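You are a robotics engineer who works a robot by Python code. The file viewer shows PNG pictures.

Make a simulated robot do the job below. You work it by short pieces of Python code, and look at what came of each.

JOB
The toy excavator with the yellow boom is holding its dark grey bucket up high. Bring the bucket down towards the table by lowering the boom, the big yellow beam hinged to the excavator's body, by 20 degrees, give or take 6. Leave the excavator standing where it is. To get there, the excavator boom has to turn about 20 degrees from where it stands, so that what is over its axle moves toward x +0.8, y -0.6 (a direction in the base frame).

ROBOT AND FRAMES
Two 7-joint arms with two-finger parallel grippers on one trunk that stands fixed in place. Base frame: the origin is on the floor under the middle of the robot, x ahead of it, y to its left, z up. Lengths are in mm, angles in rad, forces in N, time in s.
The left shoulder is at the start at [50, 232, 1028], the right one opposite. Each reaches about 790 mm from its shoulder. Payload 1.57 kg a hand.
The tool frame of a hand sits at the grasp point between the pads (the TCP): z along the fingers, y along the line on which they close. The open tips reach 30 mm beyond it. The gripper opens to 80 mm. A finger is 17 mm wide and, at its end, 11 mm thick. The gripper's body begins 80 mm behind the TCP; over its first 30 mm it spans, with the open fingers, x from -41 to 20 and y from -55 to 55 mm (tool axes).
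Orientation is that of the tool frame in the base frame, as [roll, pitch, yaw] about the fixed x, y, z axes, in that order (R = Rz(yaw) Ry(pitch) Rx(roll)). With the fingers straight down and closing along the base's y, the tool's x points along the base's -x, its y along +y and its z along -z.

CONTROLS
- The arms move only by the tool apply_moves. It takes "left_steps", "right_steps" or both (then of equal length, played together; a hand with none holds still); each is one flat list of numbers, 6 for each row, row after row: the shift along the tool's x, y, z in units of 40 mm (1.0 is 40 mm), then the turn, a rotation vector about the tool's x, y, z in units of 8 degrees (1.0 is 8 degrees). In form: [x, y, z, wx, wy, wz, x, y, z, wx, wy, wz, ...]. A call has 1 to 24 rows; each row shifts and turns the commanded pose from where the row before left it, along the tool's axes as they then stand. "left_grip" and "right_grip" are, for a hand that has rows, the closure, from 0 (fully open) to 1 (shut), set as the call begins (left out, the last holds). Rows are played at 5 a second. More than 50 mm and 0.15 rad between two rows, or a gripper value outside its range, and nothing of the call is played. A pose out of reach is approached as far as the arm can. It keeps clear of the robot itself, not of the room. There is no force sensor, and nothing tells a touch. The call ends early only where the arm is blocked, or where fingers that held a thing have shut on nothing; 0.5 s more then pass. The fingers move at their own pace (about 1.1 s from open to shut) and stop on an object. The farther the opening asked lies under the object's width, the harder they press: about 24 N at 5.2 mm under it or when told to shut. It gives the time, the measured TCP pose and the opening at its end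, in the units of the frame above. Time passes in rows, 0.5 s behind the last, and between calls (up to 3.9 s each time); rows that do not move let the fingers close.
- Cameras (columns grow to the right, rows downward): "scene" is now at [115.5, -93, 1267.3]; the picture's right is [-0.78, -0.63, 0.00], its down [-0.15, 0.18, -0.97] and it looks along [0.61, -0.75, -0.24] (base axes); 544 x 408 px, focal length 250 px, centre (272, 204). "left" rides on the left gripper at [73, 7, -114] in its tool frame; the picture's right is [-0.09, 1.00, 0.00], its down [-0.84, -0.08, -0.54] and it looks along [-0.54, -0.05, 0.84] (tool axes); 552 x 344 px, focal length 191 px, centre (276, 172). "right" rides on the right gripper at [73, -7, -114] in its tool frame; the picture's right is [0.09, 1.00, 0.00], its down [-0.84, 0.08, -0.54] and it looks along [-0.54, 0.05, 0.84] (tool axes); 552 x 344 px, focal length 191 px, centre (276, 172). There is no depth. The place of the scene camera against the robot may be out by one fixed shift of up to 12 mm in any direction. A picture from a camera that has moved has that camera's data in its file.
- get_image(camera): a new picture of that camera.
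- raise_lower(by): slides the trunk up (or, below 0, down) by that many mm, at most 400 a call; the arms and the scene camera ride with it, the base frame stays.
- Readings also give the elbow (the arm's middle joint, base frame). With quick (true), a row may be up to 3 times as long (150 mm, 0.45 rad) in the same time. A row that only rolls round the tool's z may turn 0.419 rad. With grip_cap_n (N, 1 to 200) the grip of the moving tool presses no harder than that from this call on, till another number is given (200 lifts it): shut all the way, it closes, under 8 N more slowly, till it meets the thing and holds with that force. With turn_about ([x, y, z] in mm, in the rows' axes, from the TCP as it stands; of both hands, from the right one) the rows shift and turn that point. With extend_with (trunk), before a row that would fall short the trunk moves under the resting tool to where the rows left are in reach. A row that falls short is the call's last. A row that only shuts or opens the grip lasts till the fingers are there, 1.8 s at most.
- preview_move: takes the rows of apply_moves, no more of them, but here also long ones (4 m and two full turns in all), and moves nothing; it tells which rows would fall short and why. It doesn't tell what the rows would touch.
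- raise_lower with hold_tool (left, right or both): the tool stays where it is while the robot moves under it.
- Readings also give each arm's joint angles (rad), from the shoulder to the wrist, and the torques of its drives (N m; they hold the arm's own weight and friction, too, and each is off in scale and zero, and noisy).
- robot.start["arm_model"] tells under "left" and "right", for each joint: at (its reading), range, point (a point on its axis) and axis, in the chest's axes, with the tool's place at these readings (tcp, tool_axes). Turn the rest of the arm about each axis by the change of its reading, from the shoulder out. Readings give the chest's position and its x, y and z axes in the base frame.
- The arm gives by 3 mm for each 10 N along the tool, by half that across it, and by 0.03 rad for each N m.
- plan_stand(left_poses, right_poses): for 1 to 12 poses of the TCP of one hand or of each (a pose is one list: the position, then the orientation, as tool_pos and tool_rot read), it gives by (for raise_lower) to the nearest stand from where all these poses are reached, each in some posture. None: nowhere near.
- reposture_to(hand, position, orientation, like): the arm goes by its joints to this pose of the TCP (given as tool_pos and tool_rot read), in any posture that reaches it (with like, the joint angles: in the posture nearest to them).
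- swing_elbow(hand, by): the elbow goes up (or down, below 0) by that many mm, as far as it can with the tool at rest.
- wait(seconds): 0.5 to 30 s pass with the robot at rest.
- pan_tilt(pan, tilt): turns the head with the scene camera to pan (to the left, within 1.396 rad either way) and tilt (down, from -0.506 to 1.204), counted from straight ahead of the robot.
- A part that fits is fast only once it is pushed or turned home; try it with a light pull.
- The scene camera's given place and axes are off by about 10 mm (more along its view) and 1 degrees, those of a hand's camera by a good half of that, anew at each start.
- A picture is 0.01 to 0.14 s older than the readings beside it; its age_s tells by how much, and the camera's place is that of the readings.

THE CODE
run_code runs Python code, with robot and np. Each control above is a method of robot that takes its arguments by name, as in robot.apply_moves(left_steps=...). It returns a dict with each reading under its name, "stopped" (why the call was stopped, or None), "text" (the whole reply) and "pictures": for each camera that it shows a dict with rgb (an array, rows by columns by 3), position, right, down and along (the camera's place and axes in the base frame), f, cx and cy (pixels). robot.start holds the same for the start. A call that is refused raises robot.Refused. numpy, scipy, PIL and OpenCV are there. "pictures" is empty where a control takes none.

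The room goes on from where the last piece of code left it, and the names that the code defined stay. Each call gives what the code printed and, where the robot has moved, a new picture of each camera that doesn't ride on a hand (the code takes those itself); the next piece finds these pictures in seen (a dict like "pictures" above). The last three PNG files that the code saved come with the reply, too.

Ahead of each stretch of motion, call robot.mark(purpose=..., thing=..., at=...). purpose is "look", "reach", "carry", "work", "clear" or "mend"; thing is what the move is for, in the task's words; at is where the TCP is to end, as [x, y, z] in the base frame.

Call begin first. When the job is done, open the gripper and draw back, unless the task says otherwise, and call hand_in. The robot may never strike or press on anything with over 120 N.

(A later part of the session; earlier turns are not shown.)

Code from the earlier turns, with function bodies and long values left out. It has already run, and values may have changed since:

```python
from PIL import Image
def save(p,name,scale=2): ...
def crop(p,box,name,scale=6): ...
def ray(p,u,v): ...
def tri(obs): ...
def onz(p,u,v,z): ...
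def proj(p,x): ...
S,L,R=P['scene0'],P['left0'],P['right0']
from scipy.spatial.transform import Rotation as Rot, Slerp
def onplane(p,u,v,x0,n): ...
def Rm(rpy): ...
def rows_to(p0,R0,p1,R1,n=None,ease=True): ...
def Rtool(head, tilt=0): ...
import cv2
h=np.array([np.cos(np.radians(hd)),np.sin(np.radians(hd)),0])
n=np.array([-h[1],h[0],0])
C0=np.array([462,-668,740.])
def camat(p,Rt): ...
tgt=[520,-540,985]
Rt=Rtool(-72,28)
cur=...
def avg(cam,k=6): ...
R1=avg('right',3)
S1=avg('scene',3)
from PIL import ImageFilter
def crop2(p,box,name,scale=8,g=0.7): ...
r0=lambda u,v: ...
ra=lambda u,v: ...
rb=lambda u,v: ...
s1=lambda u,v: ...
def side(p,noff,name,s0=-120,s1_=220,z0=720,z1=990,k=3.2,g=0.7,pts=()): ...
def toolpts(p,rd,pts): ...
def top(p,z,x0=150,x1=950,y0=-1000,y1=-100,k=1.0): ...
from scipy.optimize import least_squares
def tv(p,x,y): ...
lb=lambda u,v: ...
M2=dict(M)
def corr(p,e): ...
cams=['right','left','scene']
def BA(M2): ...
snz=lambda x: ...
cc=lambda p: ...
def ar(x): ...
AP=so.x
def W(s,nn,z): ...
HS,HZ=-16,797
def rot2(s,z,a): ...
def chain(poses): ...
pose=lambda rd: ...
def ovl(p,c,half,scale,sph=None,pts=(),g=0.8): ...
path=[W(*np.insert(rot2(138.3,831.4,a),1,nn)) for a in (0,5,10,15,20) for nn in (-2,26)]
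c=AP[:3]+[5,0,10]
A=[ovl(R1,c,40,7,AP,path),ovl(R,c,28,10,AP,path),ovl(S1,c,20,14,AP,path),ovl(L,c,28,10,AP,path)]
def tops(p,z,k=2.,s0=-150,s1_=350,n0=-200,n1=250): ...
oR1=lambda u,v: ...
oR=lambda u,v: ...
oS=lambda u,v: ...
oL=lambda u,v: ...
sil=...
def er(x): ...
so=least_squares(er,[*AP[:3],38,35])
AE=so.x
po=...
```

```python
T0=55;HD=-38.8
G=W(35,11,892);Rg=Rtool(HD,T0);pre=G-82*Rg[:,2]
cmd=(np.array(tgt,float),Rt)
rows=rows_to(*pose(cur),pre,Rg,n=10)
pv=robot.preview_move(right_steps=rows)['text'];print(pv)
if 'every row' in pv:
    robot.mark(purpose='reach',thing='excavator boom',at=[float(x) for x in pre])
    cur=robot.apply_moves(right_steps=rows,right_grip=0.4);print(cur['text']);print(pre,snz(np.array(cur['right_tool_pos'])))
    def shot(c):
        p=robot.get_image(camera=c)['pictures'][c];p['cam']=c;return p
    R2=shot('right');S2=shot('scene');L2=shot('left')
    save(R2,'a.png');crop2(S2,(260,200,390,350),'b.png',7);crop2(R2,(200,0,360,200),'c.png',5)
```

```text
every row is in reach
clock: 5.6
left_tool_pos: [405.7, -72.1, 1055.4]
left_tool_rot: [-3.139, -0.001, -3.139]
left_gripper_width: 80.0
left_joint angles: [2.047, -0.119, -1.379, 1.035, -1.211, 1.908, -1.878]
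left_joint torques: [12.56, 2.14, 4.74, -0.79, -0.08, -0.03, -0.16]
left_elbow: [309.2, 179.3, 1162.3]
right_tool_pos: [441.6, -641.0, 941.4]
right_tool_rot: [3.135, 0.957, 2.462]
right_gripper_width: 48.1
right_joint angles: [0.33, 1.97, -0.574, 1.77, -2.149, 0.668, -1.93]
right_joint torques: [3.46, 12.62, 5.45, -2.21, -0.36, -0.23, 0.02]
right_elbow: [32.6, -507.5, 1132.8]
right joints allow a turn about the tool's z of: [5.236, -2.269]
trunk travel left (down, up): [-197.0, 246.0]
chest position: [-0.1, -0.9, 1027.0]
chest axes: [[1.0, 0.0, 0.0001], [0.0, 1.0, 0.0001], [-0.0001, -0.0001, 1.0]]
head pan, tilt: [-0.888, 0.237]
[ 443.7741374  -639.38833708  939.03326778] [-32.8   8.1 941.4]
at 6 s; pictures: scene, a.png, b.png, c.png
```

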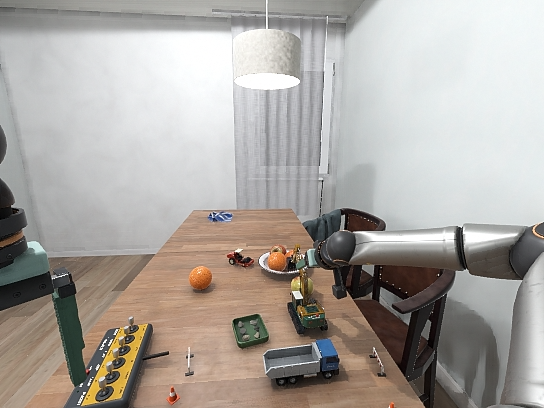

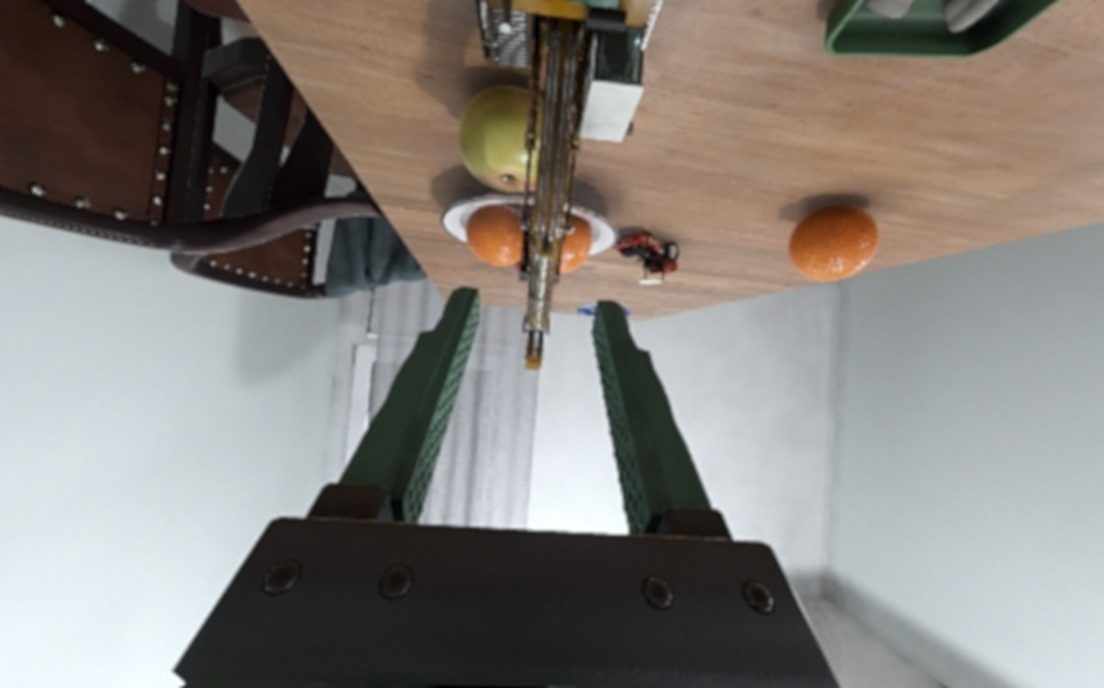

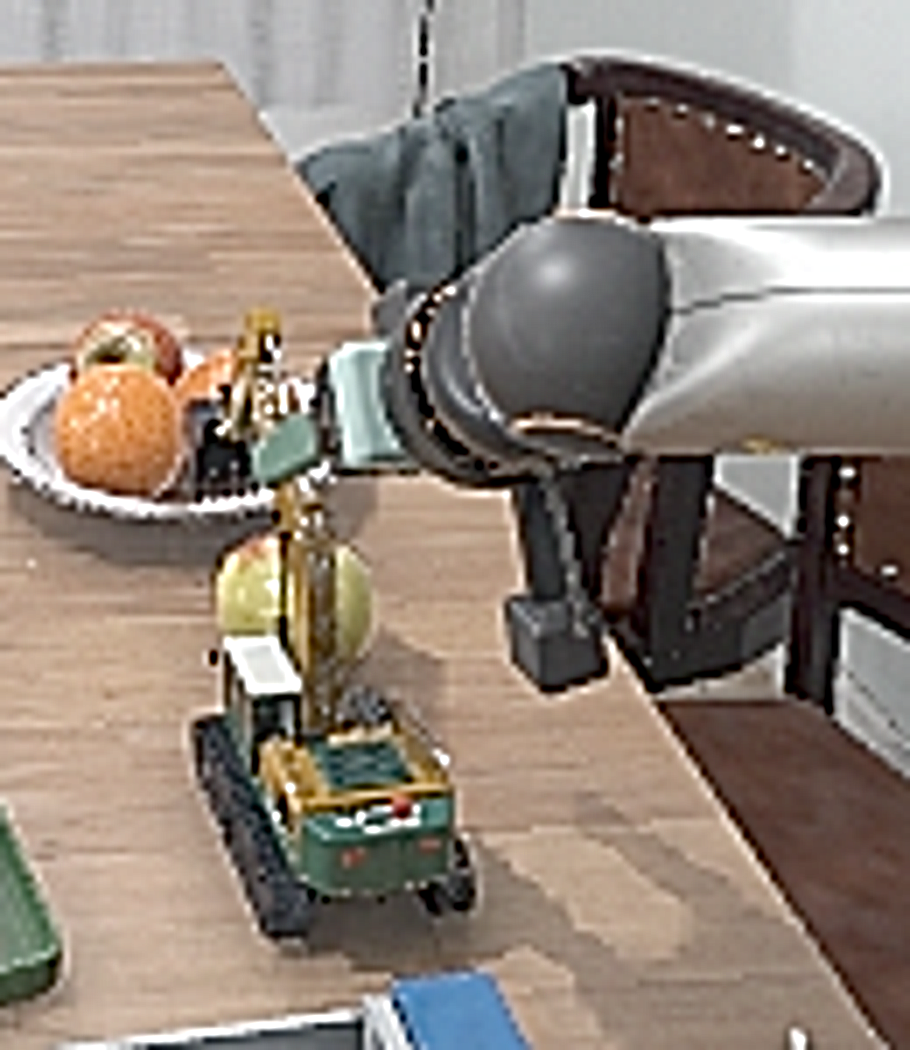

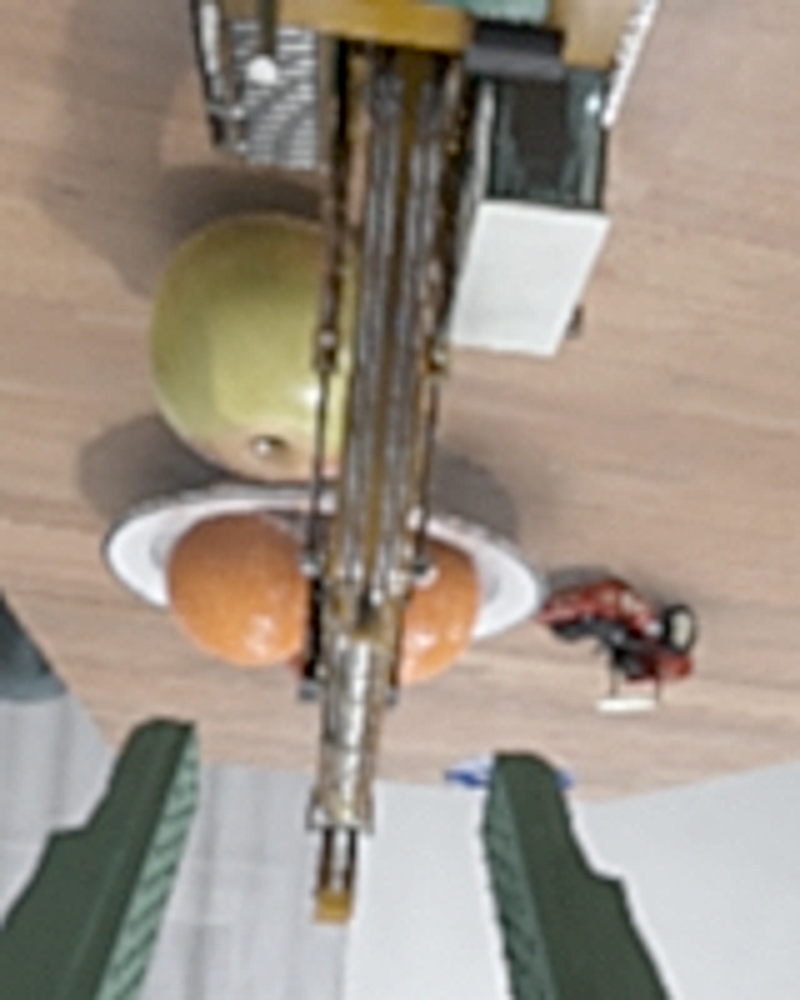

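```python
r2=lambda u,v:(R2,200+u/5,v/5)
M3={k:list(v) for k,v in M2.items()};M3.pop('teeth')
for k,o in dict(cabRR=r2(480,200),cabRL=r2(609,214),cabFL=r2(556,356),cabFR=r2(447,346),pin=r2(420,570),stem=r2(267,445),top=r2(333,915),wheel=r2(682,628),tc1=r2(245,768),tc2=r2(600,802)).items(): M3[k].append(o)
M3['toothL']=[(R1,267.6,156.4),(R,112.5,213.8),(S1,288.7,271.9)]
M3['sF'].append((R2,444.5,2))
E,X=BA(M3)
for c in cams: print(c,E[c][:3].round(1),np.degrees(E[c][3:]).round(2))
for k in list(X)[:14]+['toothL','sF','bf1']: print(k,snz(X[k]),[round(float(np.linalg.norm(proj(cc(p),X[k])-[u,v])),1) for p,u,v in M3[k]])
print('cam',snz(cc(R2)['position']))
sp=snz(X['pin'])[0]
for nm,(u,v),s in [('pinR',(312,562),sp),('pinL',(420,570),sp),('boomR',(327,590),sp),('boomL',(402,595),sp),('tipR',(309,825),85),('tipL',(373,830),85),('top',(333,915),83),('footR',(362,60),-20),('footL',(448,68),-20),('bkR',(298,690),135),('bkL',(398,695),135)]:
    print(nm,snz(onplane(cc(R2),200+u/5,v/5,W(s,0,0),h)))
sil+= [r2(149,340),r2(260,212),r2(180,252),r2(180,435),r2(280,481)]
so=least_squares(er,AE);AE=so.x;print(snz(AE[:3]),AE[3:].round(1),np.round(so.fun,1))
side(cc(R1),snz(X['top'])[1]+8,'a.png',s0=-60,s1_=180,z0=750,z1=970,k=4.5,g=.6,pts=[(35,892),(HS,HZ)])
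```

```text
rms 2.403168514437908
right [ 5.5 -2.7 -1.9] [-0.27  0.57 -0.31]
left [2.6 6.  2.9] [-0.21 -0.19  0.6 ]
scene [-7.9  8.  -1.9] [ 0.53 -0.72 -0.12]
cabRR [-19.4  23.5 828.4] [0.5, 0.3, 0.4, 0.2]
cabRL [-17.6  45.8 826.4] [0.3, 0.4, 0.9, 0.4, 0.3]
cabFL [ 21.3  46.7 828.6] [0.1, 0.1, 0.5, 0.1, 0.2]
cabFR [ 21.5  23.8 828.8] [0.5, 0.6, 0.5, 0.1]
sw [-81.3   4.2 817.2] [0.4, 0.1, 0.1]
gRR [-65.9  -6.8 814.7] [0.6, 0.2, 0.3]
gRL [-66.   26.8 814.5] [0.3, 0.3, 0.3]
gFL [-39.1  26.2 812.5] [0.0, 0.0]
gFR [-39.5  -6.7 814.2] [0.6, 0.3, 0.2]
top [ 87.5  10.7 950.9] [0.3, 1.4, 0.5, 1.4]
pin [ 22.8  21.9 875.8] [0.9, 0.2, 0.2]
tail [-87.3  24.6 801. ] [0.4, 0.2, 0.3, 0.2]
stem [116.5 -19.  809.3] [1.4, 0.3, 0.4]
rod [ 76.5  11.7 942.5] [0.0, 0.0]
toothL [141.2  25.3 829.1] [0.7, 0.4, 0.3]
sF [ -2.2 167.6 758.7] [0.7, 0.2, 0.2, 0.4]
bf1 [-222.3 -100.8  750.6] [0.1, 0.1]
cam [-170.4    5.8  943.2]
pinR [ 2.280e+01 -2.000e-01  8.762e+02]
pinL [ 22.9  22.  875.6]
boomR [ 22.8   3.3 881.6]
boomL [ 22.8  18.7 881.1]
tipR [ 85.    2.8 925.6]
tipL [ 85.   19.9 925.5]
top [ 83.  11. 949.]
footR [-20.    2.6 808. ]
footL [-20.   16.6 807.4]
bkR [135.   -4.8 879.1]
bkL [135.1  27.4 877.8]
[117.7 -17.6 781.7] [40.  34.9] [-0.7  0.4 -2.3 -1.6 -1.1 -0.5 -0.8 -1.3  1.1  2.3  0.8  0.3  1.1  0.5
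  1.5  0.4 -0.6 -0.8  1.1  1.1 -0.5 -0.6  0.5 -1.3 -1.3  0.9  2.2 -0.7
  0.6  0.   0.6 -1.2 -0.4]
at 6 s; pictures: a.png
```

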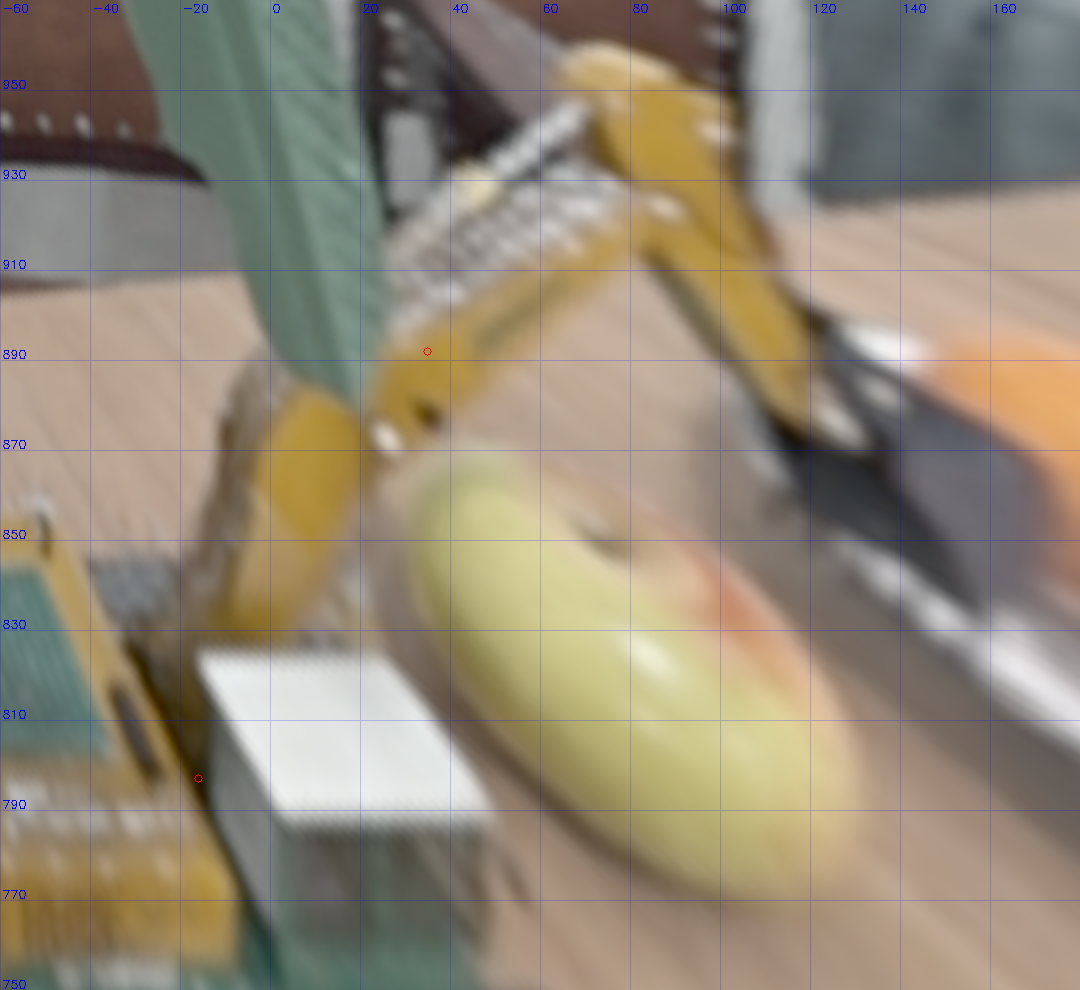

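```python
def boxpts(s,nn,z,d=5): return np.array(np.meshgrid(*[np.linspace(a,b,max(2,int((b-a)/d)+1)) for a,b in (s,nn,z)])).reshape(3,-1).T
def seg(a,b,hw,hh):
    out=[]
    a=np.array(a,float);b=np.array(b,float);t=(b-a)/np.linalg.norm(b-a);q=np.array([-t[1],t[0]])
    for f in np.linspace(0,1,14):
        for w in(-hw,hw):
            for e in(-hh,0,hh): p=a+(b-a)*f+q*e;out.append([p[0],11+w,p[1]])
    return np.array(out)
toy=np.vstack([boxpts((-75,45),(-30,52),(750,777),8),boxpts((-90,-20),(-25,47),(777,828),8),boxpts((-20,24),(22,52),(777,830),6),boxpts((-20,20),(-25,0),(777,803),8),
 seg((-17,793),(12,878),8,11),seg((12,878),(85,924),8,10),seg((12,790),(23,876),13,3),seg((15,905),(76,943),4,4),seg((80,952),(122,875),7,10),seg((122,875),(141,829),16,3),seg((135,875),(155,845),16,12)])
boxes=[((-41,20),(-55,55),(-110,-80)),((-41,30),(-48,48),(-145,-110)),((-40,40),(-40,40),(-250,-145)),((45,105),(-32,18),(-155,-100))]
def bdist(P,b):
    lo=np.array([x[0] for x in b]);hi=np.array([x[1] for x in b]);return np.linalg.norm(np.maximum(0,np.maximum(lo-P,P-hi)),axis=1).min()
sh=np.array([-594.5,79.6]);cands=[]
for yaw in range(-55,-9,5):
  for T in range(40,86,5):
    for roll in range(-180,180,15):
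      Rr=Rtool(yaw,T)@Rot.from_euler('z',roll,degrees=True).as_matrix()
      for yo in (-45,0,45):
        worst=1e9;ok=True
        for tip in ([109,30,784],[116,3,784]):
            tcp=np.array(tip)-Rr@[0,yo,26];wr=tcp-210*Rr[:,2]
            D=np.linalg.norm(wr[:2]-sh)
            if D>574: ok=False;break
            Pt=(toy-tcp)@Rr
            fb=[((-9,9),(-15,15),(-80,30))] if yo==0 else [((-9,9),(40,55),(-80,30)),((-9,9),(-55,-40),(-80,30))]
            bb=boxes+fb
            zmin=min((tcp+Rr@np.array([x,y,z]))[2] for b in bb for x in b[0] for y in b[1] for z in b[2])
            worst=min(worst,zmin-750,*[bdist(Pt,b) for b in bb])
        if ok and worst>4: cands.append((round(worst,1),yaw,T,roll,yo,round(D)))
cands.sort(reverse=True);print(len(cands))
Bm=np.column_stack([h,n,[0,0,1]])
for c in cands[:25]:
    _,yaw,T,roll,yo,_=c;Rr=Rtool(yaw,T)@Rot.from_euler('z',roll,degrees=True).as_matrix()
    ps=[po(W(*(np.array(tip)-Rr@[0,yo,26])),Bm@Rr) for tip in ([105,42,784],[116,3,784])]
    print(c,robot.plan_stand(right_poses=ps)['text'][:40])
```

```text
5
(np.float64(11.6), -40, 80, -180, 45, 572) by: None
(np.float64(7.1), -40, 80, -165, 45, 572) by: None
(np.float64(4.9), -25, 50, -15, -45, 560) by: None
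(np.float64(4.9), -30, 50, -15, -45, 572) by: None
(np.float64(4.6), -25, 45, -15, -45, 571) by: None
at 6 s; pictures: scene
```

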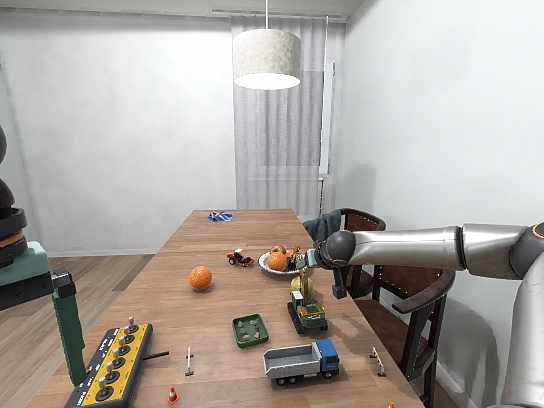

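```python
HD=-38.8;G=W(36,11,891);Rg=Rtool(HD,T0)
robot.mark(purpose='reach',thing='excavator boom',at=[float(x) for x in G])
cur=robot.apply_moves(right_steps=rows_to(*pose(cur),G,Rg,n=7))
print(snz(np.array(cur['right_tool_pos'])),np.degrees(Rot.from_matrix(pose(cur)[1]@Rg.T).as_rotvec()).round(2),cur['stopped'],cur['right_joint torques'])
R3=shot('right')
err=G-pose(cur)[0];print('err',snz(G)-snz(pose(cur)[0]))
if np.linalg.norm(err)<4 and not cur['stopped']:
    d=n*(err@n)
    cur=robot.apply_moves(right_steps=[*map(float,Rg.T@d/40),0,0,0],right_grip=1.0);print(cur['text'])
    g0=cur;R4=shot('right');S4=shot('scene');L4=shot('left')
    save(R3,'a.png');save(R4,'b.png');crop2(S4,(260,200,390,350),'c.png',7)
```

```text
[ 36.4  11.2 890.2] [ 0.03 -0.1  -0.07] None [5.25, 13.99, 5.37, 1.6, -0.3, -0.5, 0.02]
err [-0.4 -0.2  0.8]
clock: 8.4
left_tool_pos: [405.7, -72.1, 1055.3]
left_tool_rot: [-3.141, -0.001, -3.139]
left_gripper_width: 80.0
left_joint angles: [2.046, -0.119, -1.379, 1.037, -1.211, 1.908, -1.876]
left_joint torques: [12.29, 2.28, 4.81, -0.74, -0.02, 0.01, -0.17]
left_elbow: [309.2, 179.3, 1162.3]
right_tool_pos: [499.2, -682.7, 889.9]
right_tool_rot: [3.139, 0.961, 2.461]
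right_gripper_width: 13.0
right_joint angles: [0.279, 1.391, -0.138, 1.424, -2.351, 0.895, -2.405]
right_joint torques: [5.25, 13.25, 5.3, 1.24, -0.24, -0.39, -0.05]
right_elbow: [86.9, -522.8, 980.5]
right joints allow a turn about the tool's z of: [6.109, -0.698]
trunk travel left (down, up): [-197.0, 246.0]
chest position: [-0.0, -0.9, 1027.3]
chest axes: [[1.0, 0.0, 0.0], [0.0, 1.0, 0.0], [0.0, 0.0, 1.0]]
head pan, tilt: [-0.888, 0.237]
at 8 s; pictures: scene, a.png, b.png, c.png
```

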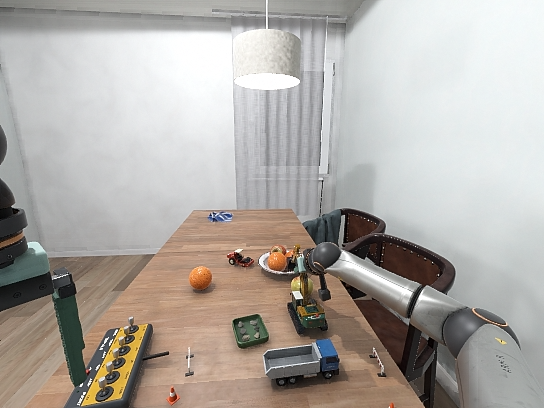

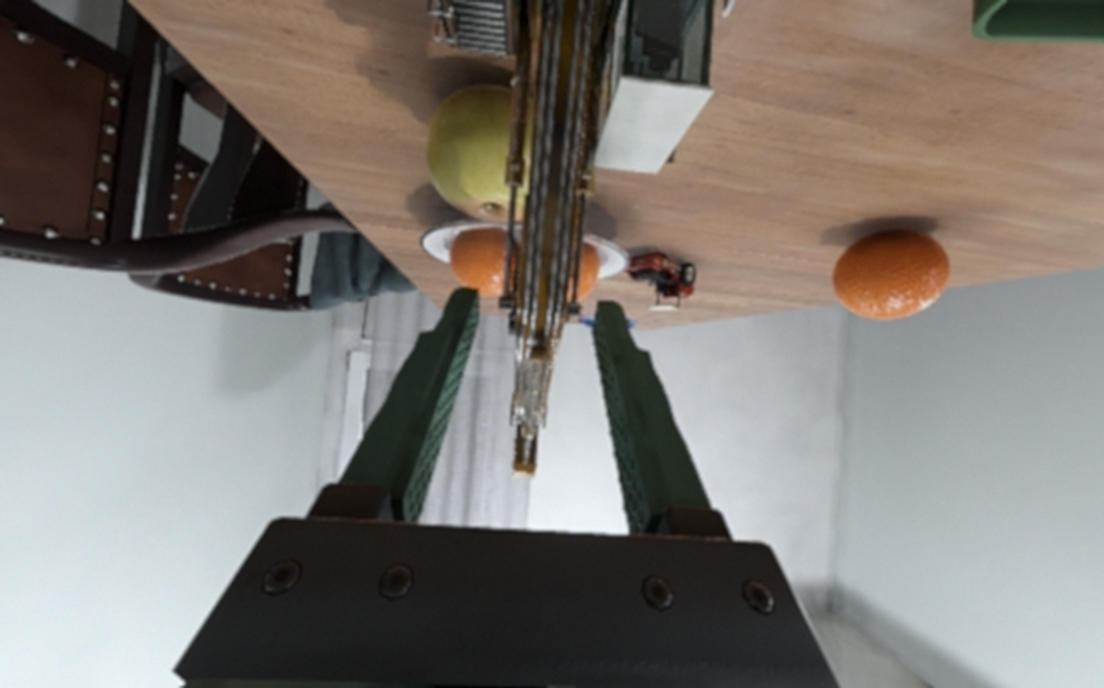

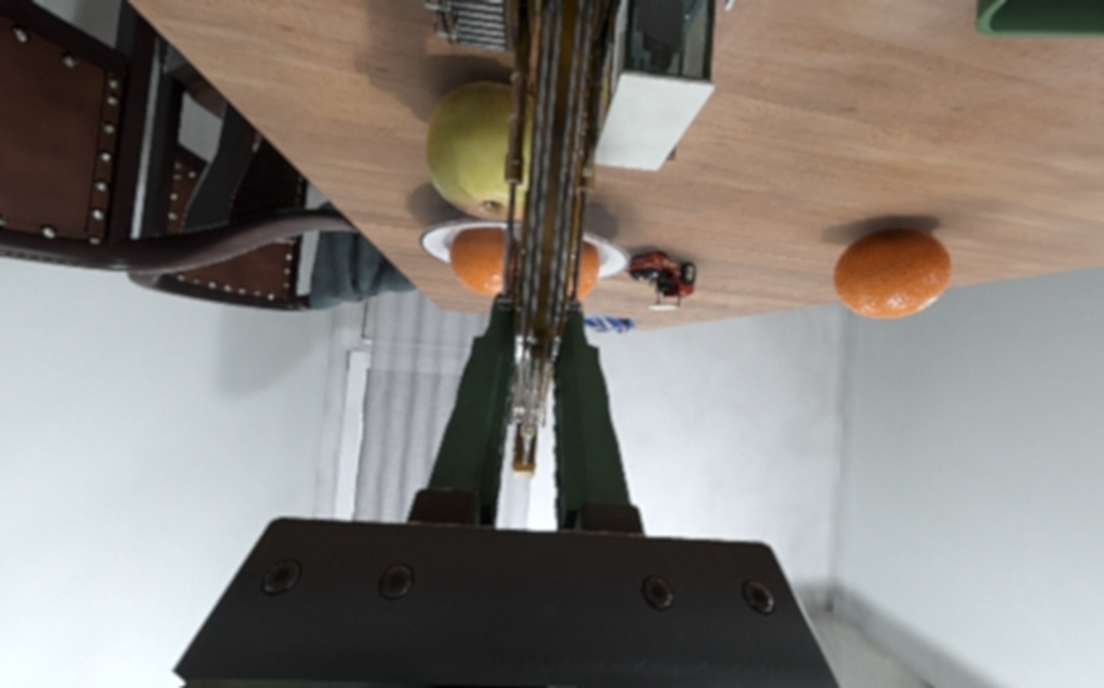

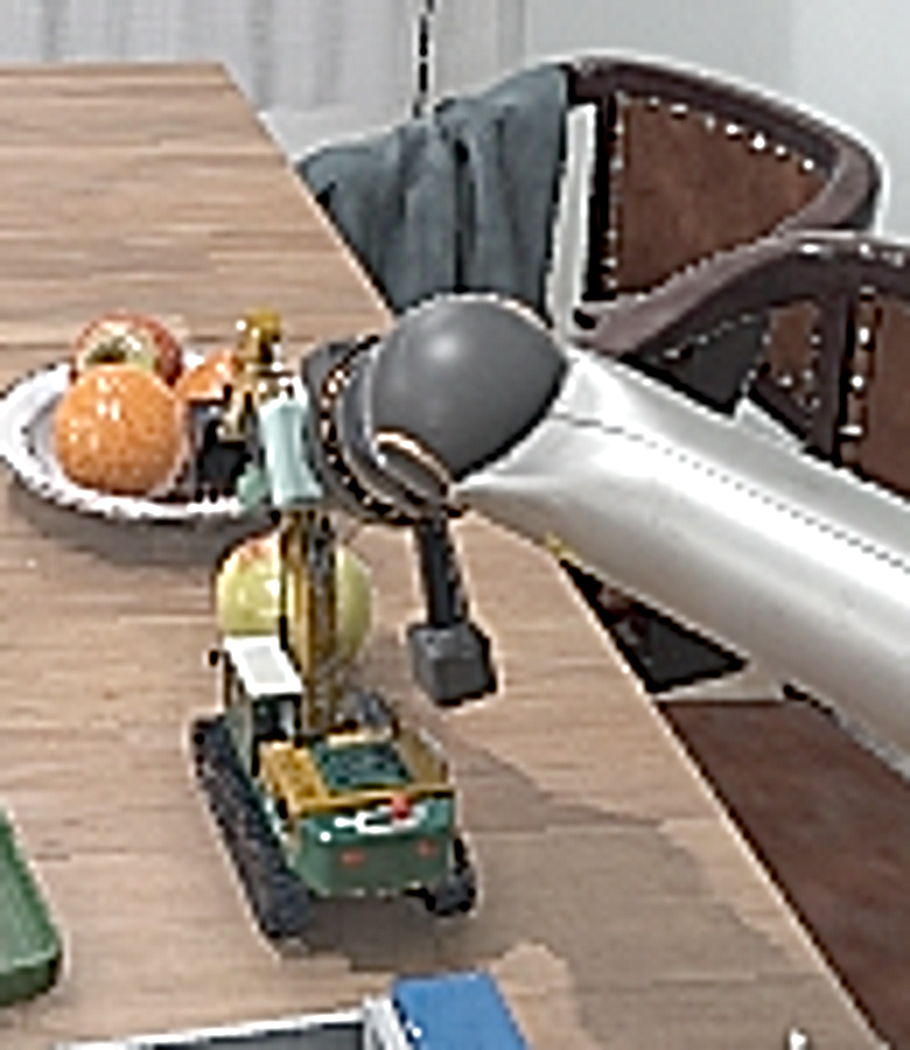

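```python
HS,HZ=-17,793;Hc=W(HS,11,HZ);ax=Rg[:,1]
def arc(a,yaw=0,ds=0,dn=0,dz=0):
    Q=Rot.from_euler('z',yaw,degrees=True).as_matrix()@Rot.from_rotvec(ax*np.radians(a)).as_matrix()
    return Hc+Q@(G-Hc)+ds*h+dn*n+[0,0,dz],Q@Rg
print(robot.preview_move(right_steps=chain([arc(a) for a in np.linspace(0,24,9)]))['text'])
robot.mark(purpose='work',thing='excavator boom',at=[float(x) for x in arc(6)[0]])
cur=robot.apply_moves(right_steps=chain([arc(a) for a in (0,1,2.4,3.8,5.1,6)]))
def rep(c):
    p,Rr=pose(cur);print('tcp',snz(p),'cmd',snz(c[0]),'rot from grasp',np.degrees(Bm.T@Rot.from_matrix(Rr@pose(g0)[1].T).as_rotvec()).round(2),'w',cur['right_gripper_width'],cur['stopped'],cur['right_joint torques'],cur['right_joint angles'],cur['chest position'])
rep(arc(6))
R5=shot('right');S5=shot('scene');L5=shot('left')
def pair(ps,box,name,scale,g=.75):
    ims=[]
    for p in ps:
        crop2(p,box,'/tmp/t.png',scale,g);ims.append(np.array(Image.open('/tmp/t.png')))
    Image.fromarray(np.hstack(ims)).save(name)
pair([S4,S5],(275,235,340,340),'a.png',9);pair([L4,L5],(0,95,70,235),'b.png',7);save(R5,'c.png')
```

```text
every row is in reach
tcp [ 46.4  12.1 884.3] cmd [ 46.   11.  884.9] rot from grasp [-0.22  6.3   0.34] w 13.0 None [5.88, 10.3, 4.31, 3.14, 0.13, -0.51, 0.11] [0.553, 1.272, -0.234, 1.285, -2.316, 1.051, -2.623] [-0.1, -0.9, 1027.3]
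at 10 s; pictures: scene, t.png, b.png, c.png
```

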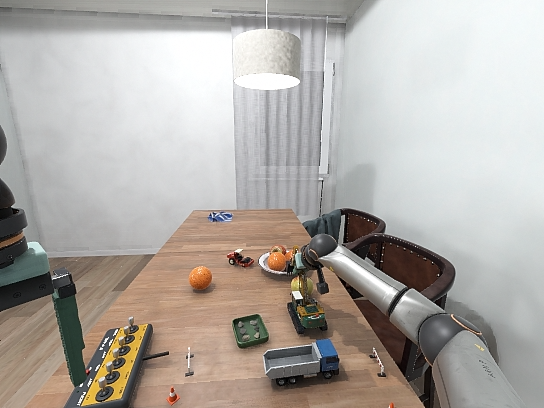

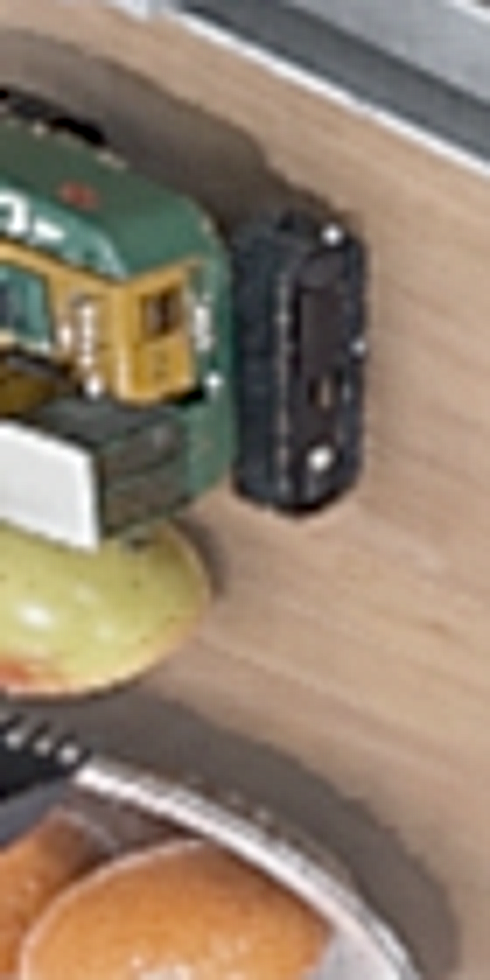

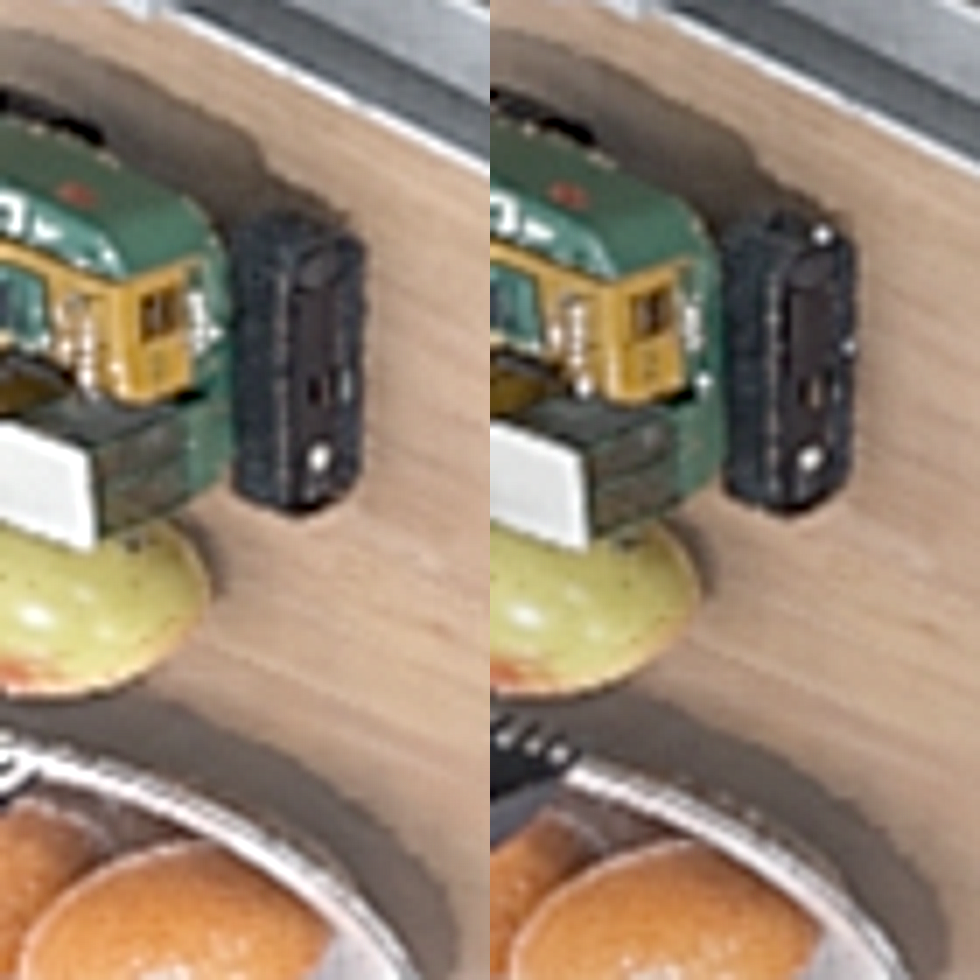

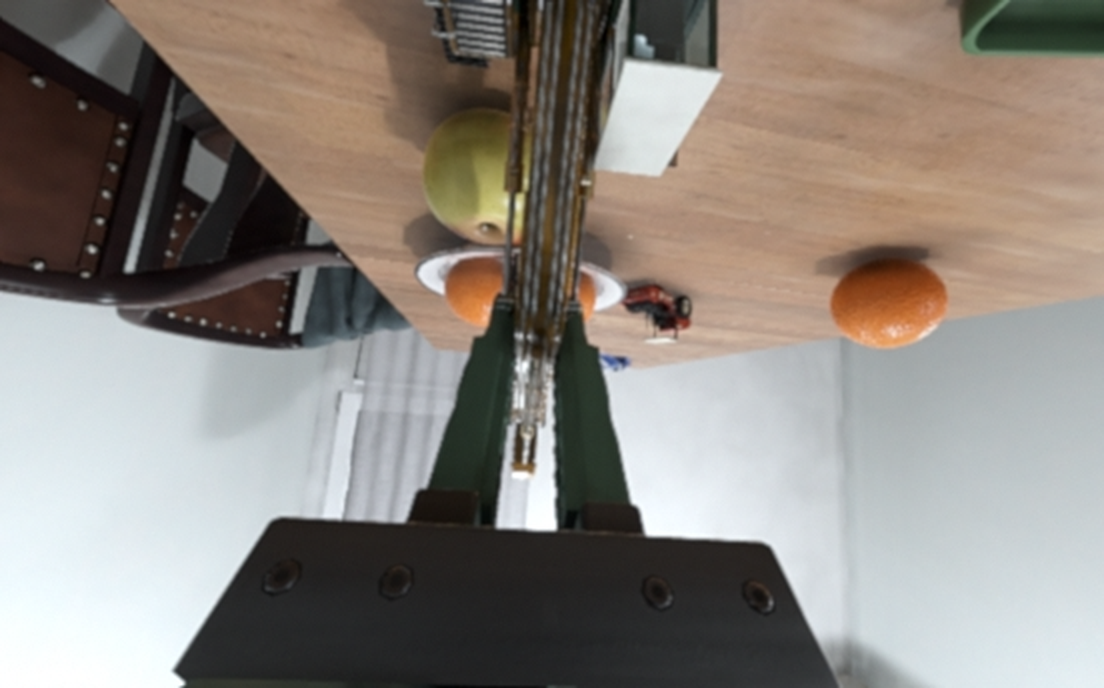

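```python
def pair(ps,box,name,scale,g=.75,pts=None):
    ims=[]
    for i,p in enumerate(ps):
        a=((np.asarray(p['rgb'])/255.)**g*255).astype(np.uint8)
        im=Image.fromarray(a).crop(box);im=np.array(im.resize((im.width*scale,im.height*scale),Image.BICUBIC).filter(ImageFilter.UnsharpMask(scale,70,0)))
        if pts:
            for x in pts[i]: cv2.circle(im,tuple(int(t) for t in (proj(cc(p),x)-box[:2])*scale),3,(255,0,0),-1)
        ims.append(im)
    Image.fromarray(np.hstack(ims)).save(name)
def ride(x,rd):
    p0,R0_=pose(g0);p,Rr=pose(rd);return p+Rr@R0_.T@(x-p0)
teeth=[W(141,nn,829.5) for nn in np.linspace(-3,25.3,5)]
def gap(x):
    D=np.array([1,1,AE[3]/AE[4]]);return round(float(np.linalg.norm((x-AE[:3])*D)-AE[3]),1)
print([snz(ride(x,cur)) for x in teeth],[gap(ride(x,cur)) for x in teeth])
pair([L4,L5],(0,175,32,220),'a.png',18,pts=[teeth,[ride(x,cur) for x in teeth]])
pair([S4,S5],(278,240,322,305),'b.png',13,pts=[teeth,[ride(x,cur) for x in teeth]])
print('lip',snz(onplane(cc(R1),240+572/20,145+350/20,W(0,27,0),n)),'plate top',snz(onplane(cc(R1),240+455/20,145+520/20,W(0,27,0),n)),'back',snz(onplane(cc(R1),240+635/20,145+520/20,W(0,27,0),n)),snz(onplane(cc(R1),240+615/20,145+680/20,W(0,27,0),n)))
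lip=onplane(cc(R1),240+572/20,145+350/20,W(0,27,0),n)-32*n
def rid(x,c): return c[0]+c[1]@Rg.T@(x-G)
for yaw,ds,dn in ((0,0,0),(3,0,0),(5,0,0),(6,0,0),(7,0,0),(3,4,2),(4,3,2)):
    print(yaw,ds,dn,[(gap(rid(teeth[0],arc(a,yaw,ds,dn))),gap(rid(lip,arc(a,yaw,ds,dn)))) for a in (8,10,12,14,16,18,20)])
```

```text
[array([142.1,  -2.5, 813. ]), array([142.1,   4.5, 813. ]), array([142. ,  11.6, 813. ]), array([142. ,  18.7, 813. ]), array([141.9,  25.8, 812.9])] [6.0, 8.7, 12.3, 16.5, 21.3]
lip [144.4  27.  844.1] plate top [125.8  27.  873.5] back [158.9  27.  856.5] [156.9  27.  875.9]
0 0 0 [(2.3, 17.0), (-1.6, 12.4), (-4.9, 8.1), (-7.4, 4.3), (-8.9, 1.1), (-9.2, -1.4), (-8.4, -3.0)]
3 0 0 [(6.2, 19.8), (2.7, 15.5), (-0.2, 11.6), (-2.4, 8.1), (-3.7, 5.1), (-4.0, 2.9), (-3.3, 1.4)]
5 0 0 [(9.3, 22.3), (6.1, 18.1), (3.4, 14.4), (1.4, 11.1), (0.2, 8.3), (-0.1, 6.3), (0.5, 4.9)]
6 0 0 [(11.0, 23.6), (7.9, 19.6), (5.3, 15.9), (3.4, 12.7), (2.3, 10.1), (2.0, 8.1), (2.5, 6.8)]
7 0 0 [(12.8, 25.0), (9.8, 21.1), (7.3, 17.5), (5.5, 14.4), (4.4, 11.9), (4.1, 10.0), (4.6, 8.7)]
3 4 2 [(9.7, 22.8), (6.5, 18.8), (3.8, 15.1), (1.9, 11.9), (0.7, 9.2), (0.3, 7.2), (0.9, 5.9)]
4 3 2 [(10.6, 23.5), (7.4, 19.5), (4.9, 15.8), (2.9, 12.7), (1.8, 10.0), (1.5, 8.0), (2.0, 6.7)]
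at 10 s; pictures: a.png, b.png
```

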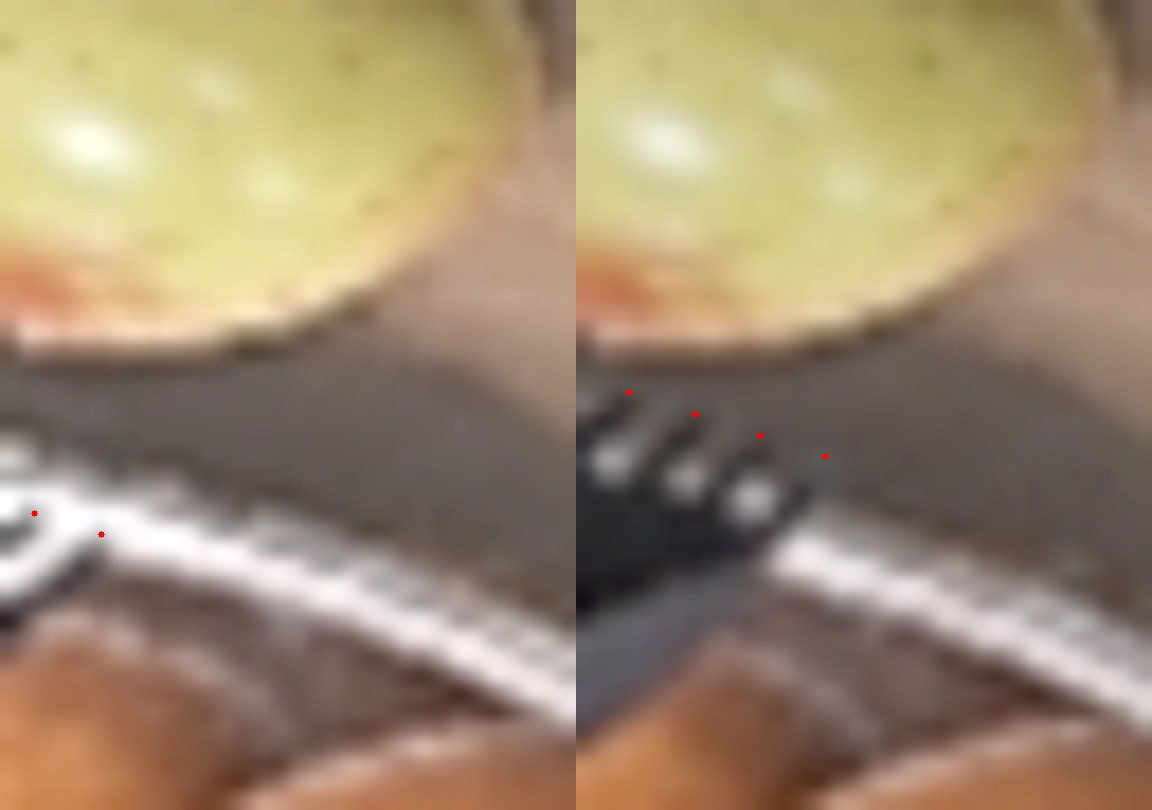

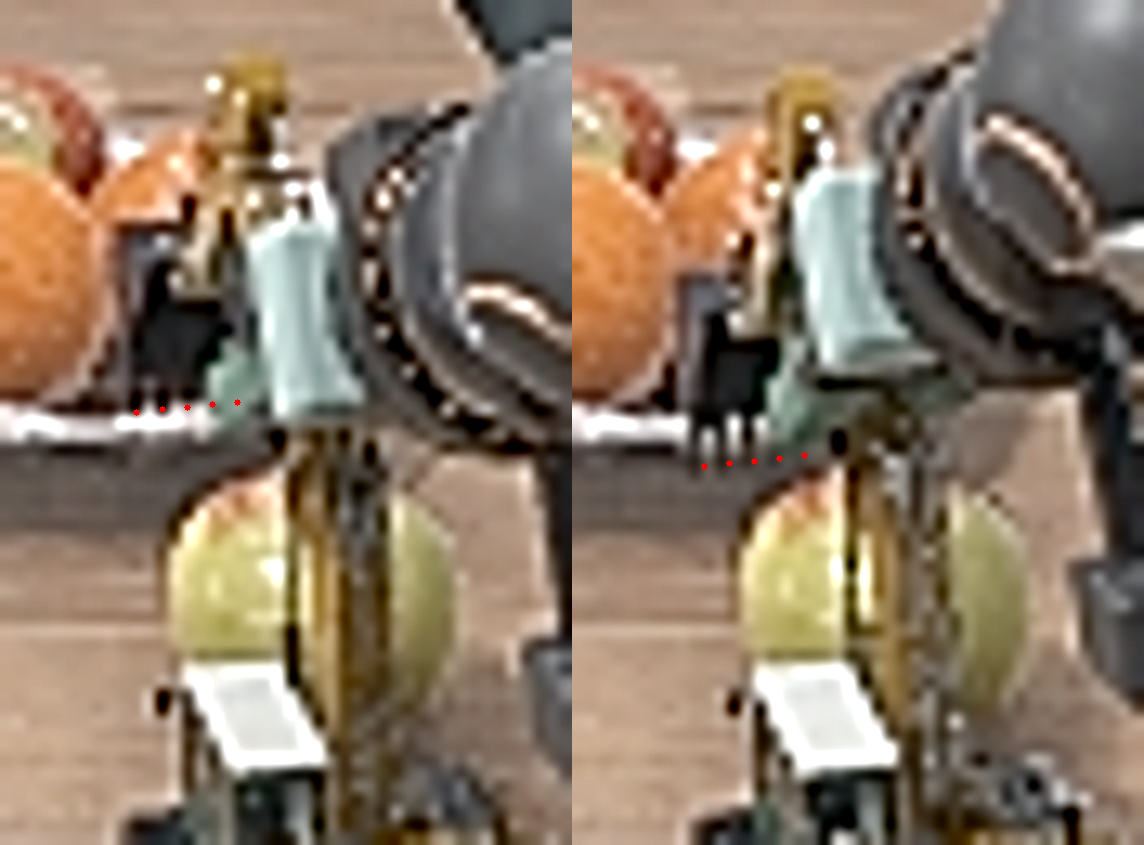

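```python
way=[(6,0),(6.6,.6),(7.5,1.5),(8.7,2.5),(10,3.4),(11.5,4.2),(13,4.7),(14.5,5),(16,5),(17.4,5),(18.6,5),(19.4,5),(19.8,5)]
rows=chain([arc(a,y) for a,y in way]);endc=arc(*way[-1])
pv=robot.preview_move(right_steps=rows+[0,0,-2.2,0,0,0])['text'];print(pv)
if 'every row' in pv:
    robot.mark(purpose='work',thing='excavator boom',at=[float(x) for x in endc[0]])
    cur=robot.apply_moves(right_steps=rows);rep(endc)
    R6=shot('right');S6=shot('scene');L6=shot('left');g6=cur
    T6=[ride(x,cur) for x in teeth];print([gap(x) for x in T6])
    pair([S4,S6],(272,235,340,340),'a.png',9,pts=[teeth,T6+[ride(X['top'],cur)]]);pair([L4,L6],(0,95,70,235),'b.png',7,pts=[teeth,T6]);save(R6,'c.png')
```

```text
every row is in reach
tcp [ 65.5  17.8 868. ] cmd [ 65.7  18.3 867.3] rot from grasp [-1.08 19.63  5.37] w 13.0 None [6.61, 6.3, 2.81, 3.53, 0.17, -0.15, 0.09] [1.044, 1.096, -0.478, 0.85, -2.248, 1.232, -3.014] [0.3, -0.4, 1029.0]
[-2.0, 3.0, 8.5, 14.3, 20.5]
at 13 s; pictures: scene, a.png, b.png, c.png
```

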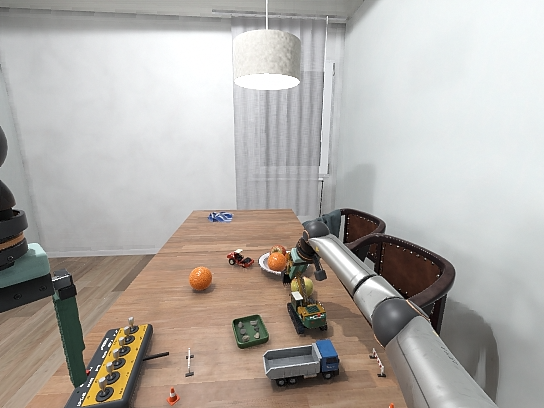

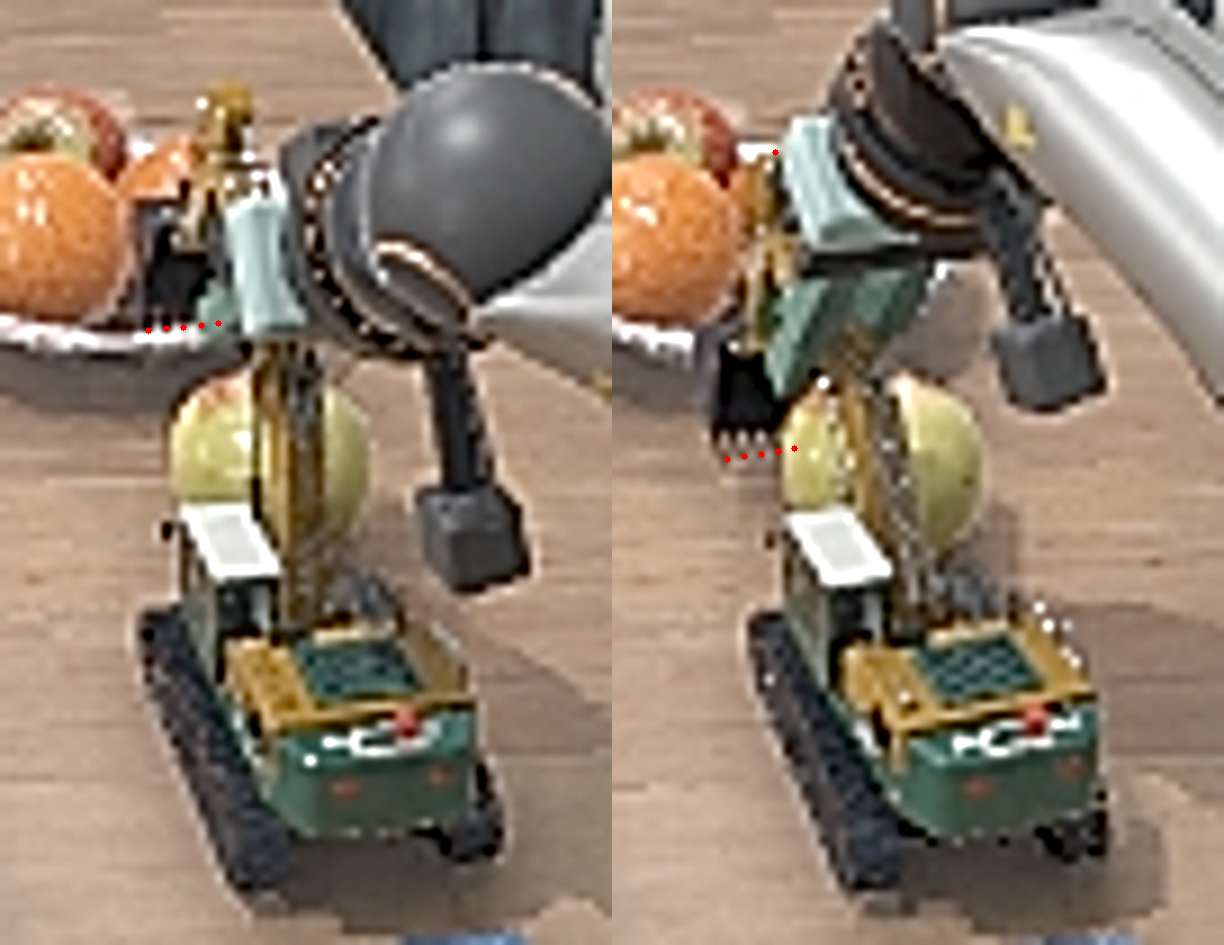

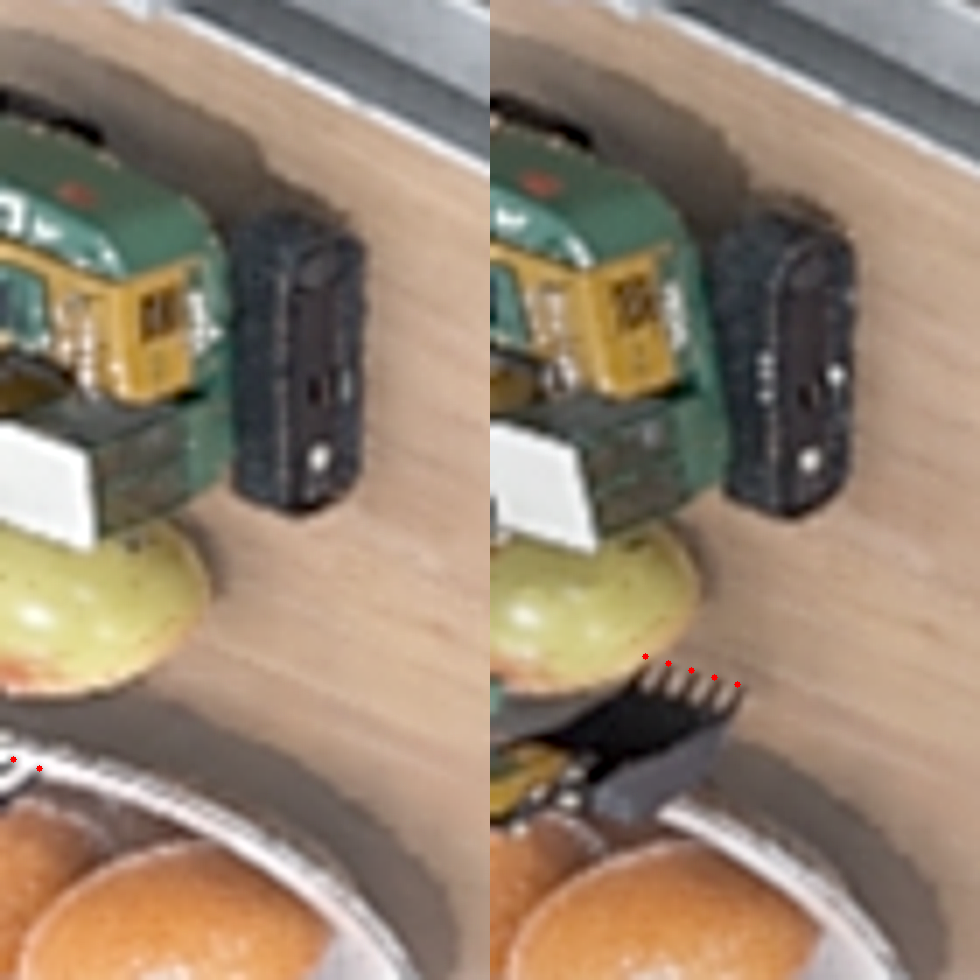

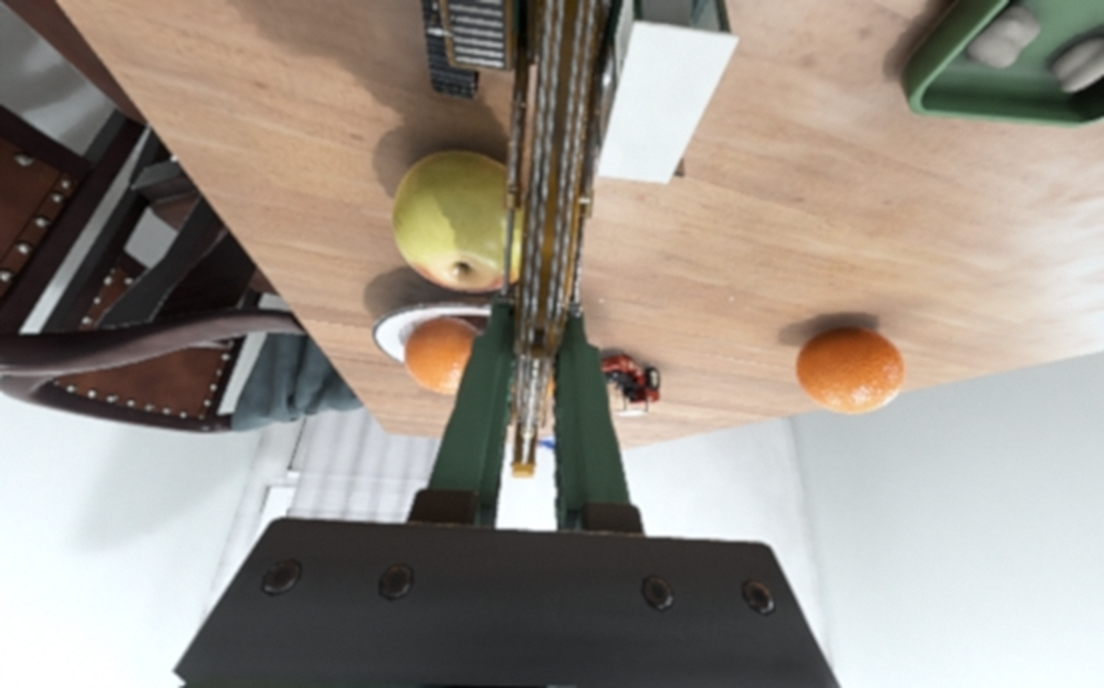

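```python
outp=endc[0]-120*endc[1][:,2]+[0,0,15];outR=Rtool(HD+3,38)
rows=rows_to(*endc,outp,outR,n=8)
pv=robot.preview_move(right_steps=rows)['text'];print(pv)
if 'every row' in pv:
    robot.mark(purpose='clear',thing='excavator boom',at=[float(x) for x in outp])
    cur=robot.apply_moves(right_steps=[0]*6,right_grip=0.0);print(cur['right_gripper_width'])
    if cur['right_gripper_width']>40:
        cur=robot.apply_moves(right_steps=rows);rep((outp,outR))
    R7=shot('right');S7=shot('scene');L7=shot('left')
    tp=ride(X['top'],g6)
    pair([S1,S7],(272,235,340,340),'a.png',9,pts=[teeth+[X['top']],T6+[tp]]);pair([L6,L7],(0,95,70,235),'b.png',7,pts=[T6,T6])
    pair([R7],(190,0,360,220),'c.png',5,pts=[[tp,ride(X['pin'],g6),X['stem']]])
```

```text
every row is in reach
79.6
tcp [ -4.   13.6 980.7] cmd [ -3.1  12.1 980.3] rot from grasp [-0.7  16.89  3.14] w 79.6 None [6.18, 7.04, 4.48, 1.61, -0.17, -0.42, -0.09] [0.993, 1.351, -0.414, 1.328, -2.135, 1.491, -2.761] [0.4, -0.5, 1028.9]
at 16 s; pictures: scene, a.png, b.png, c.png
```

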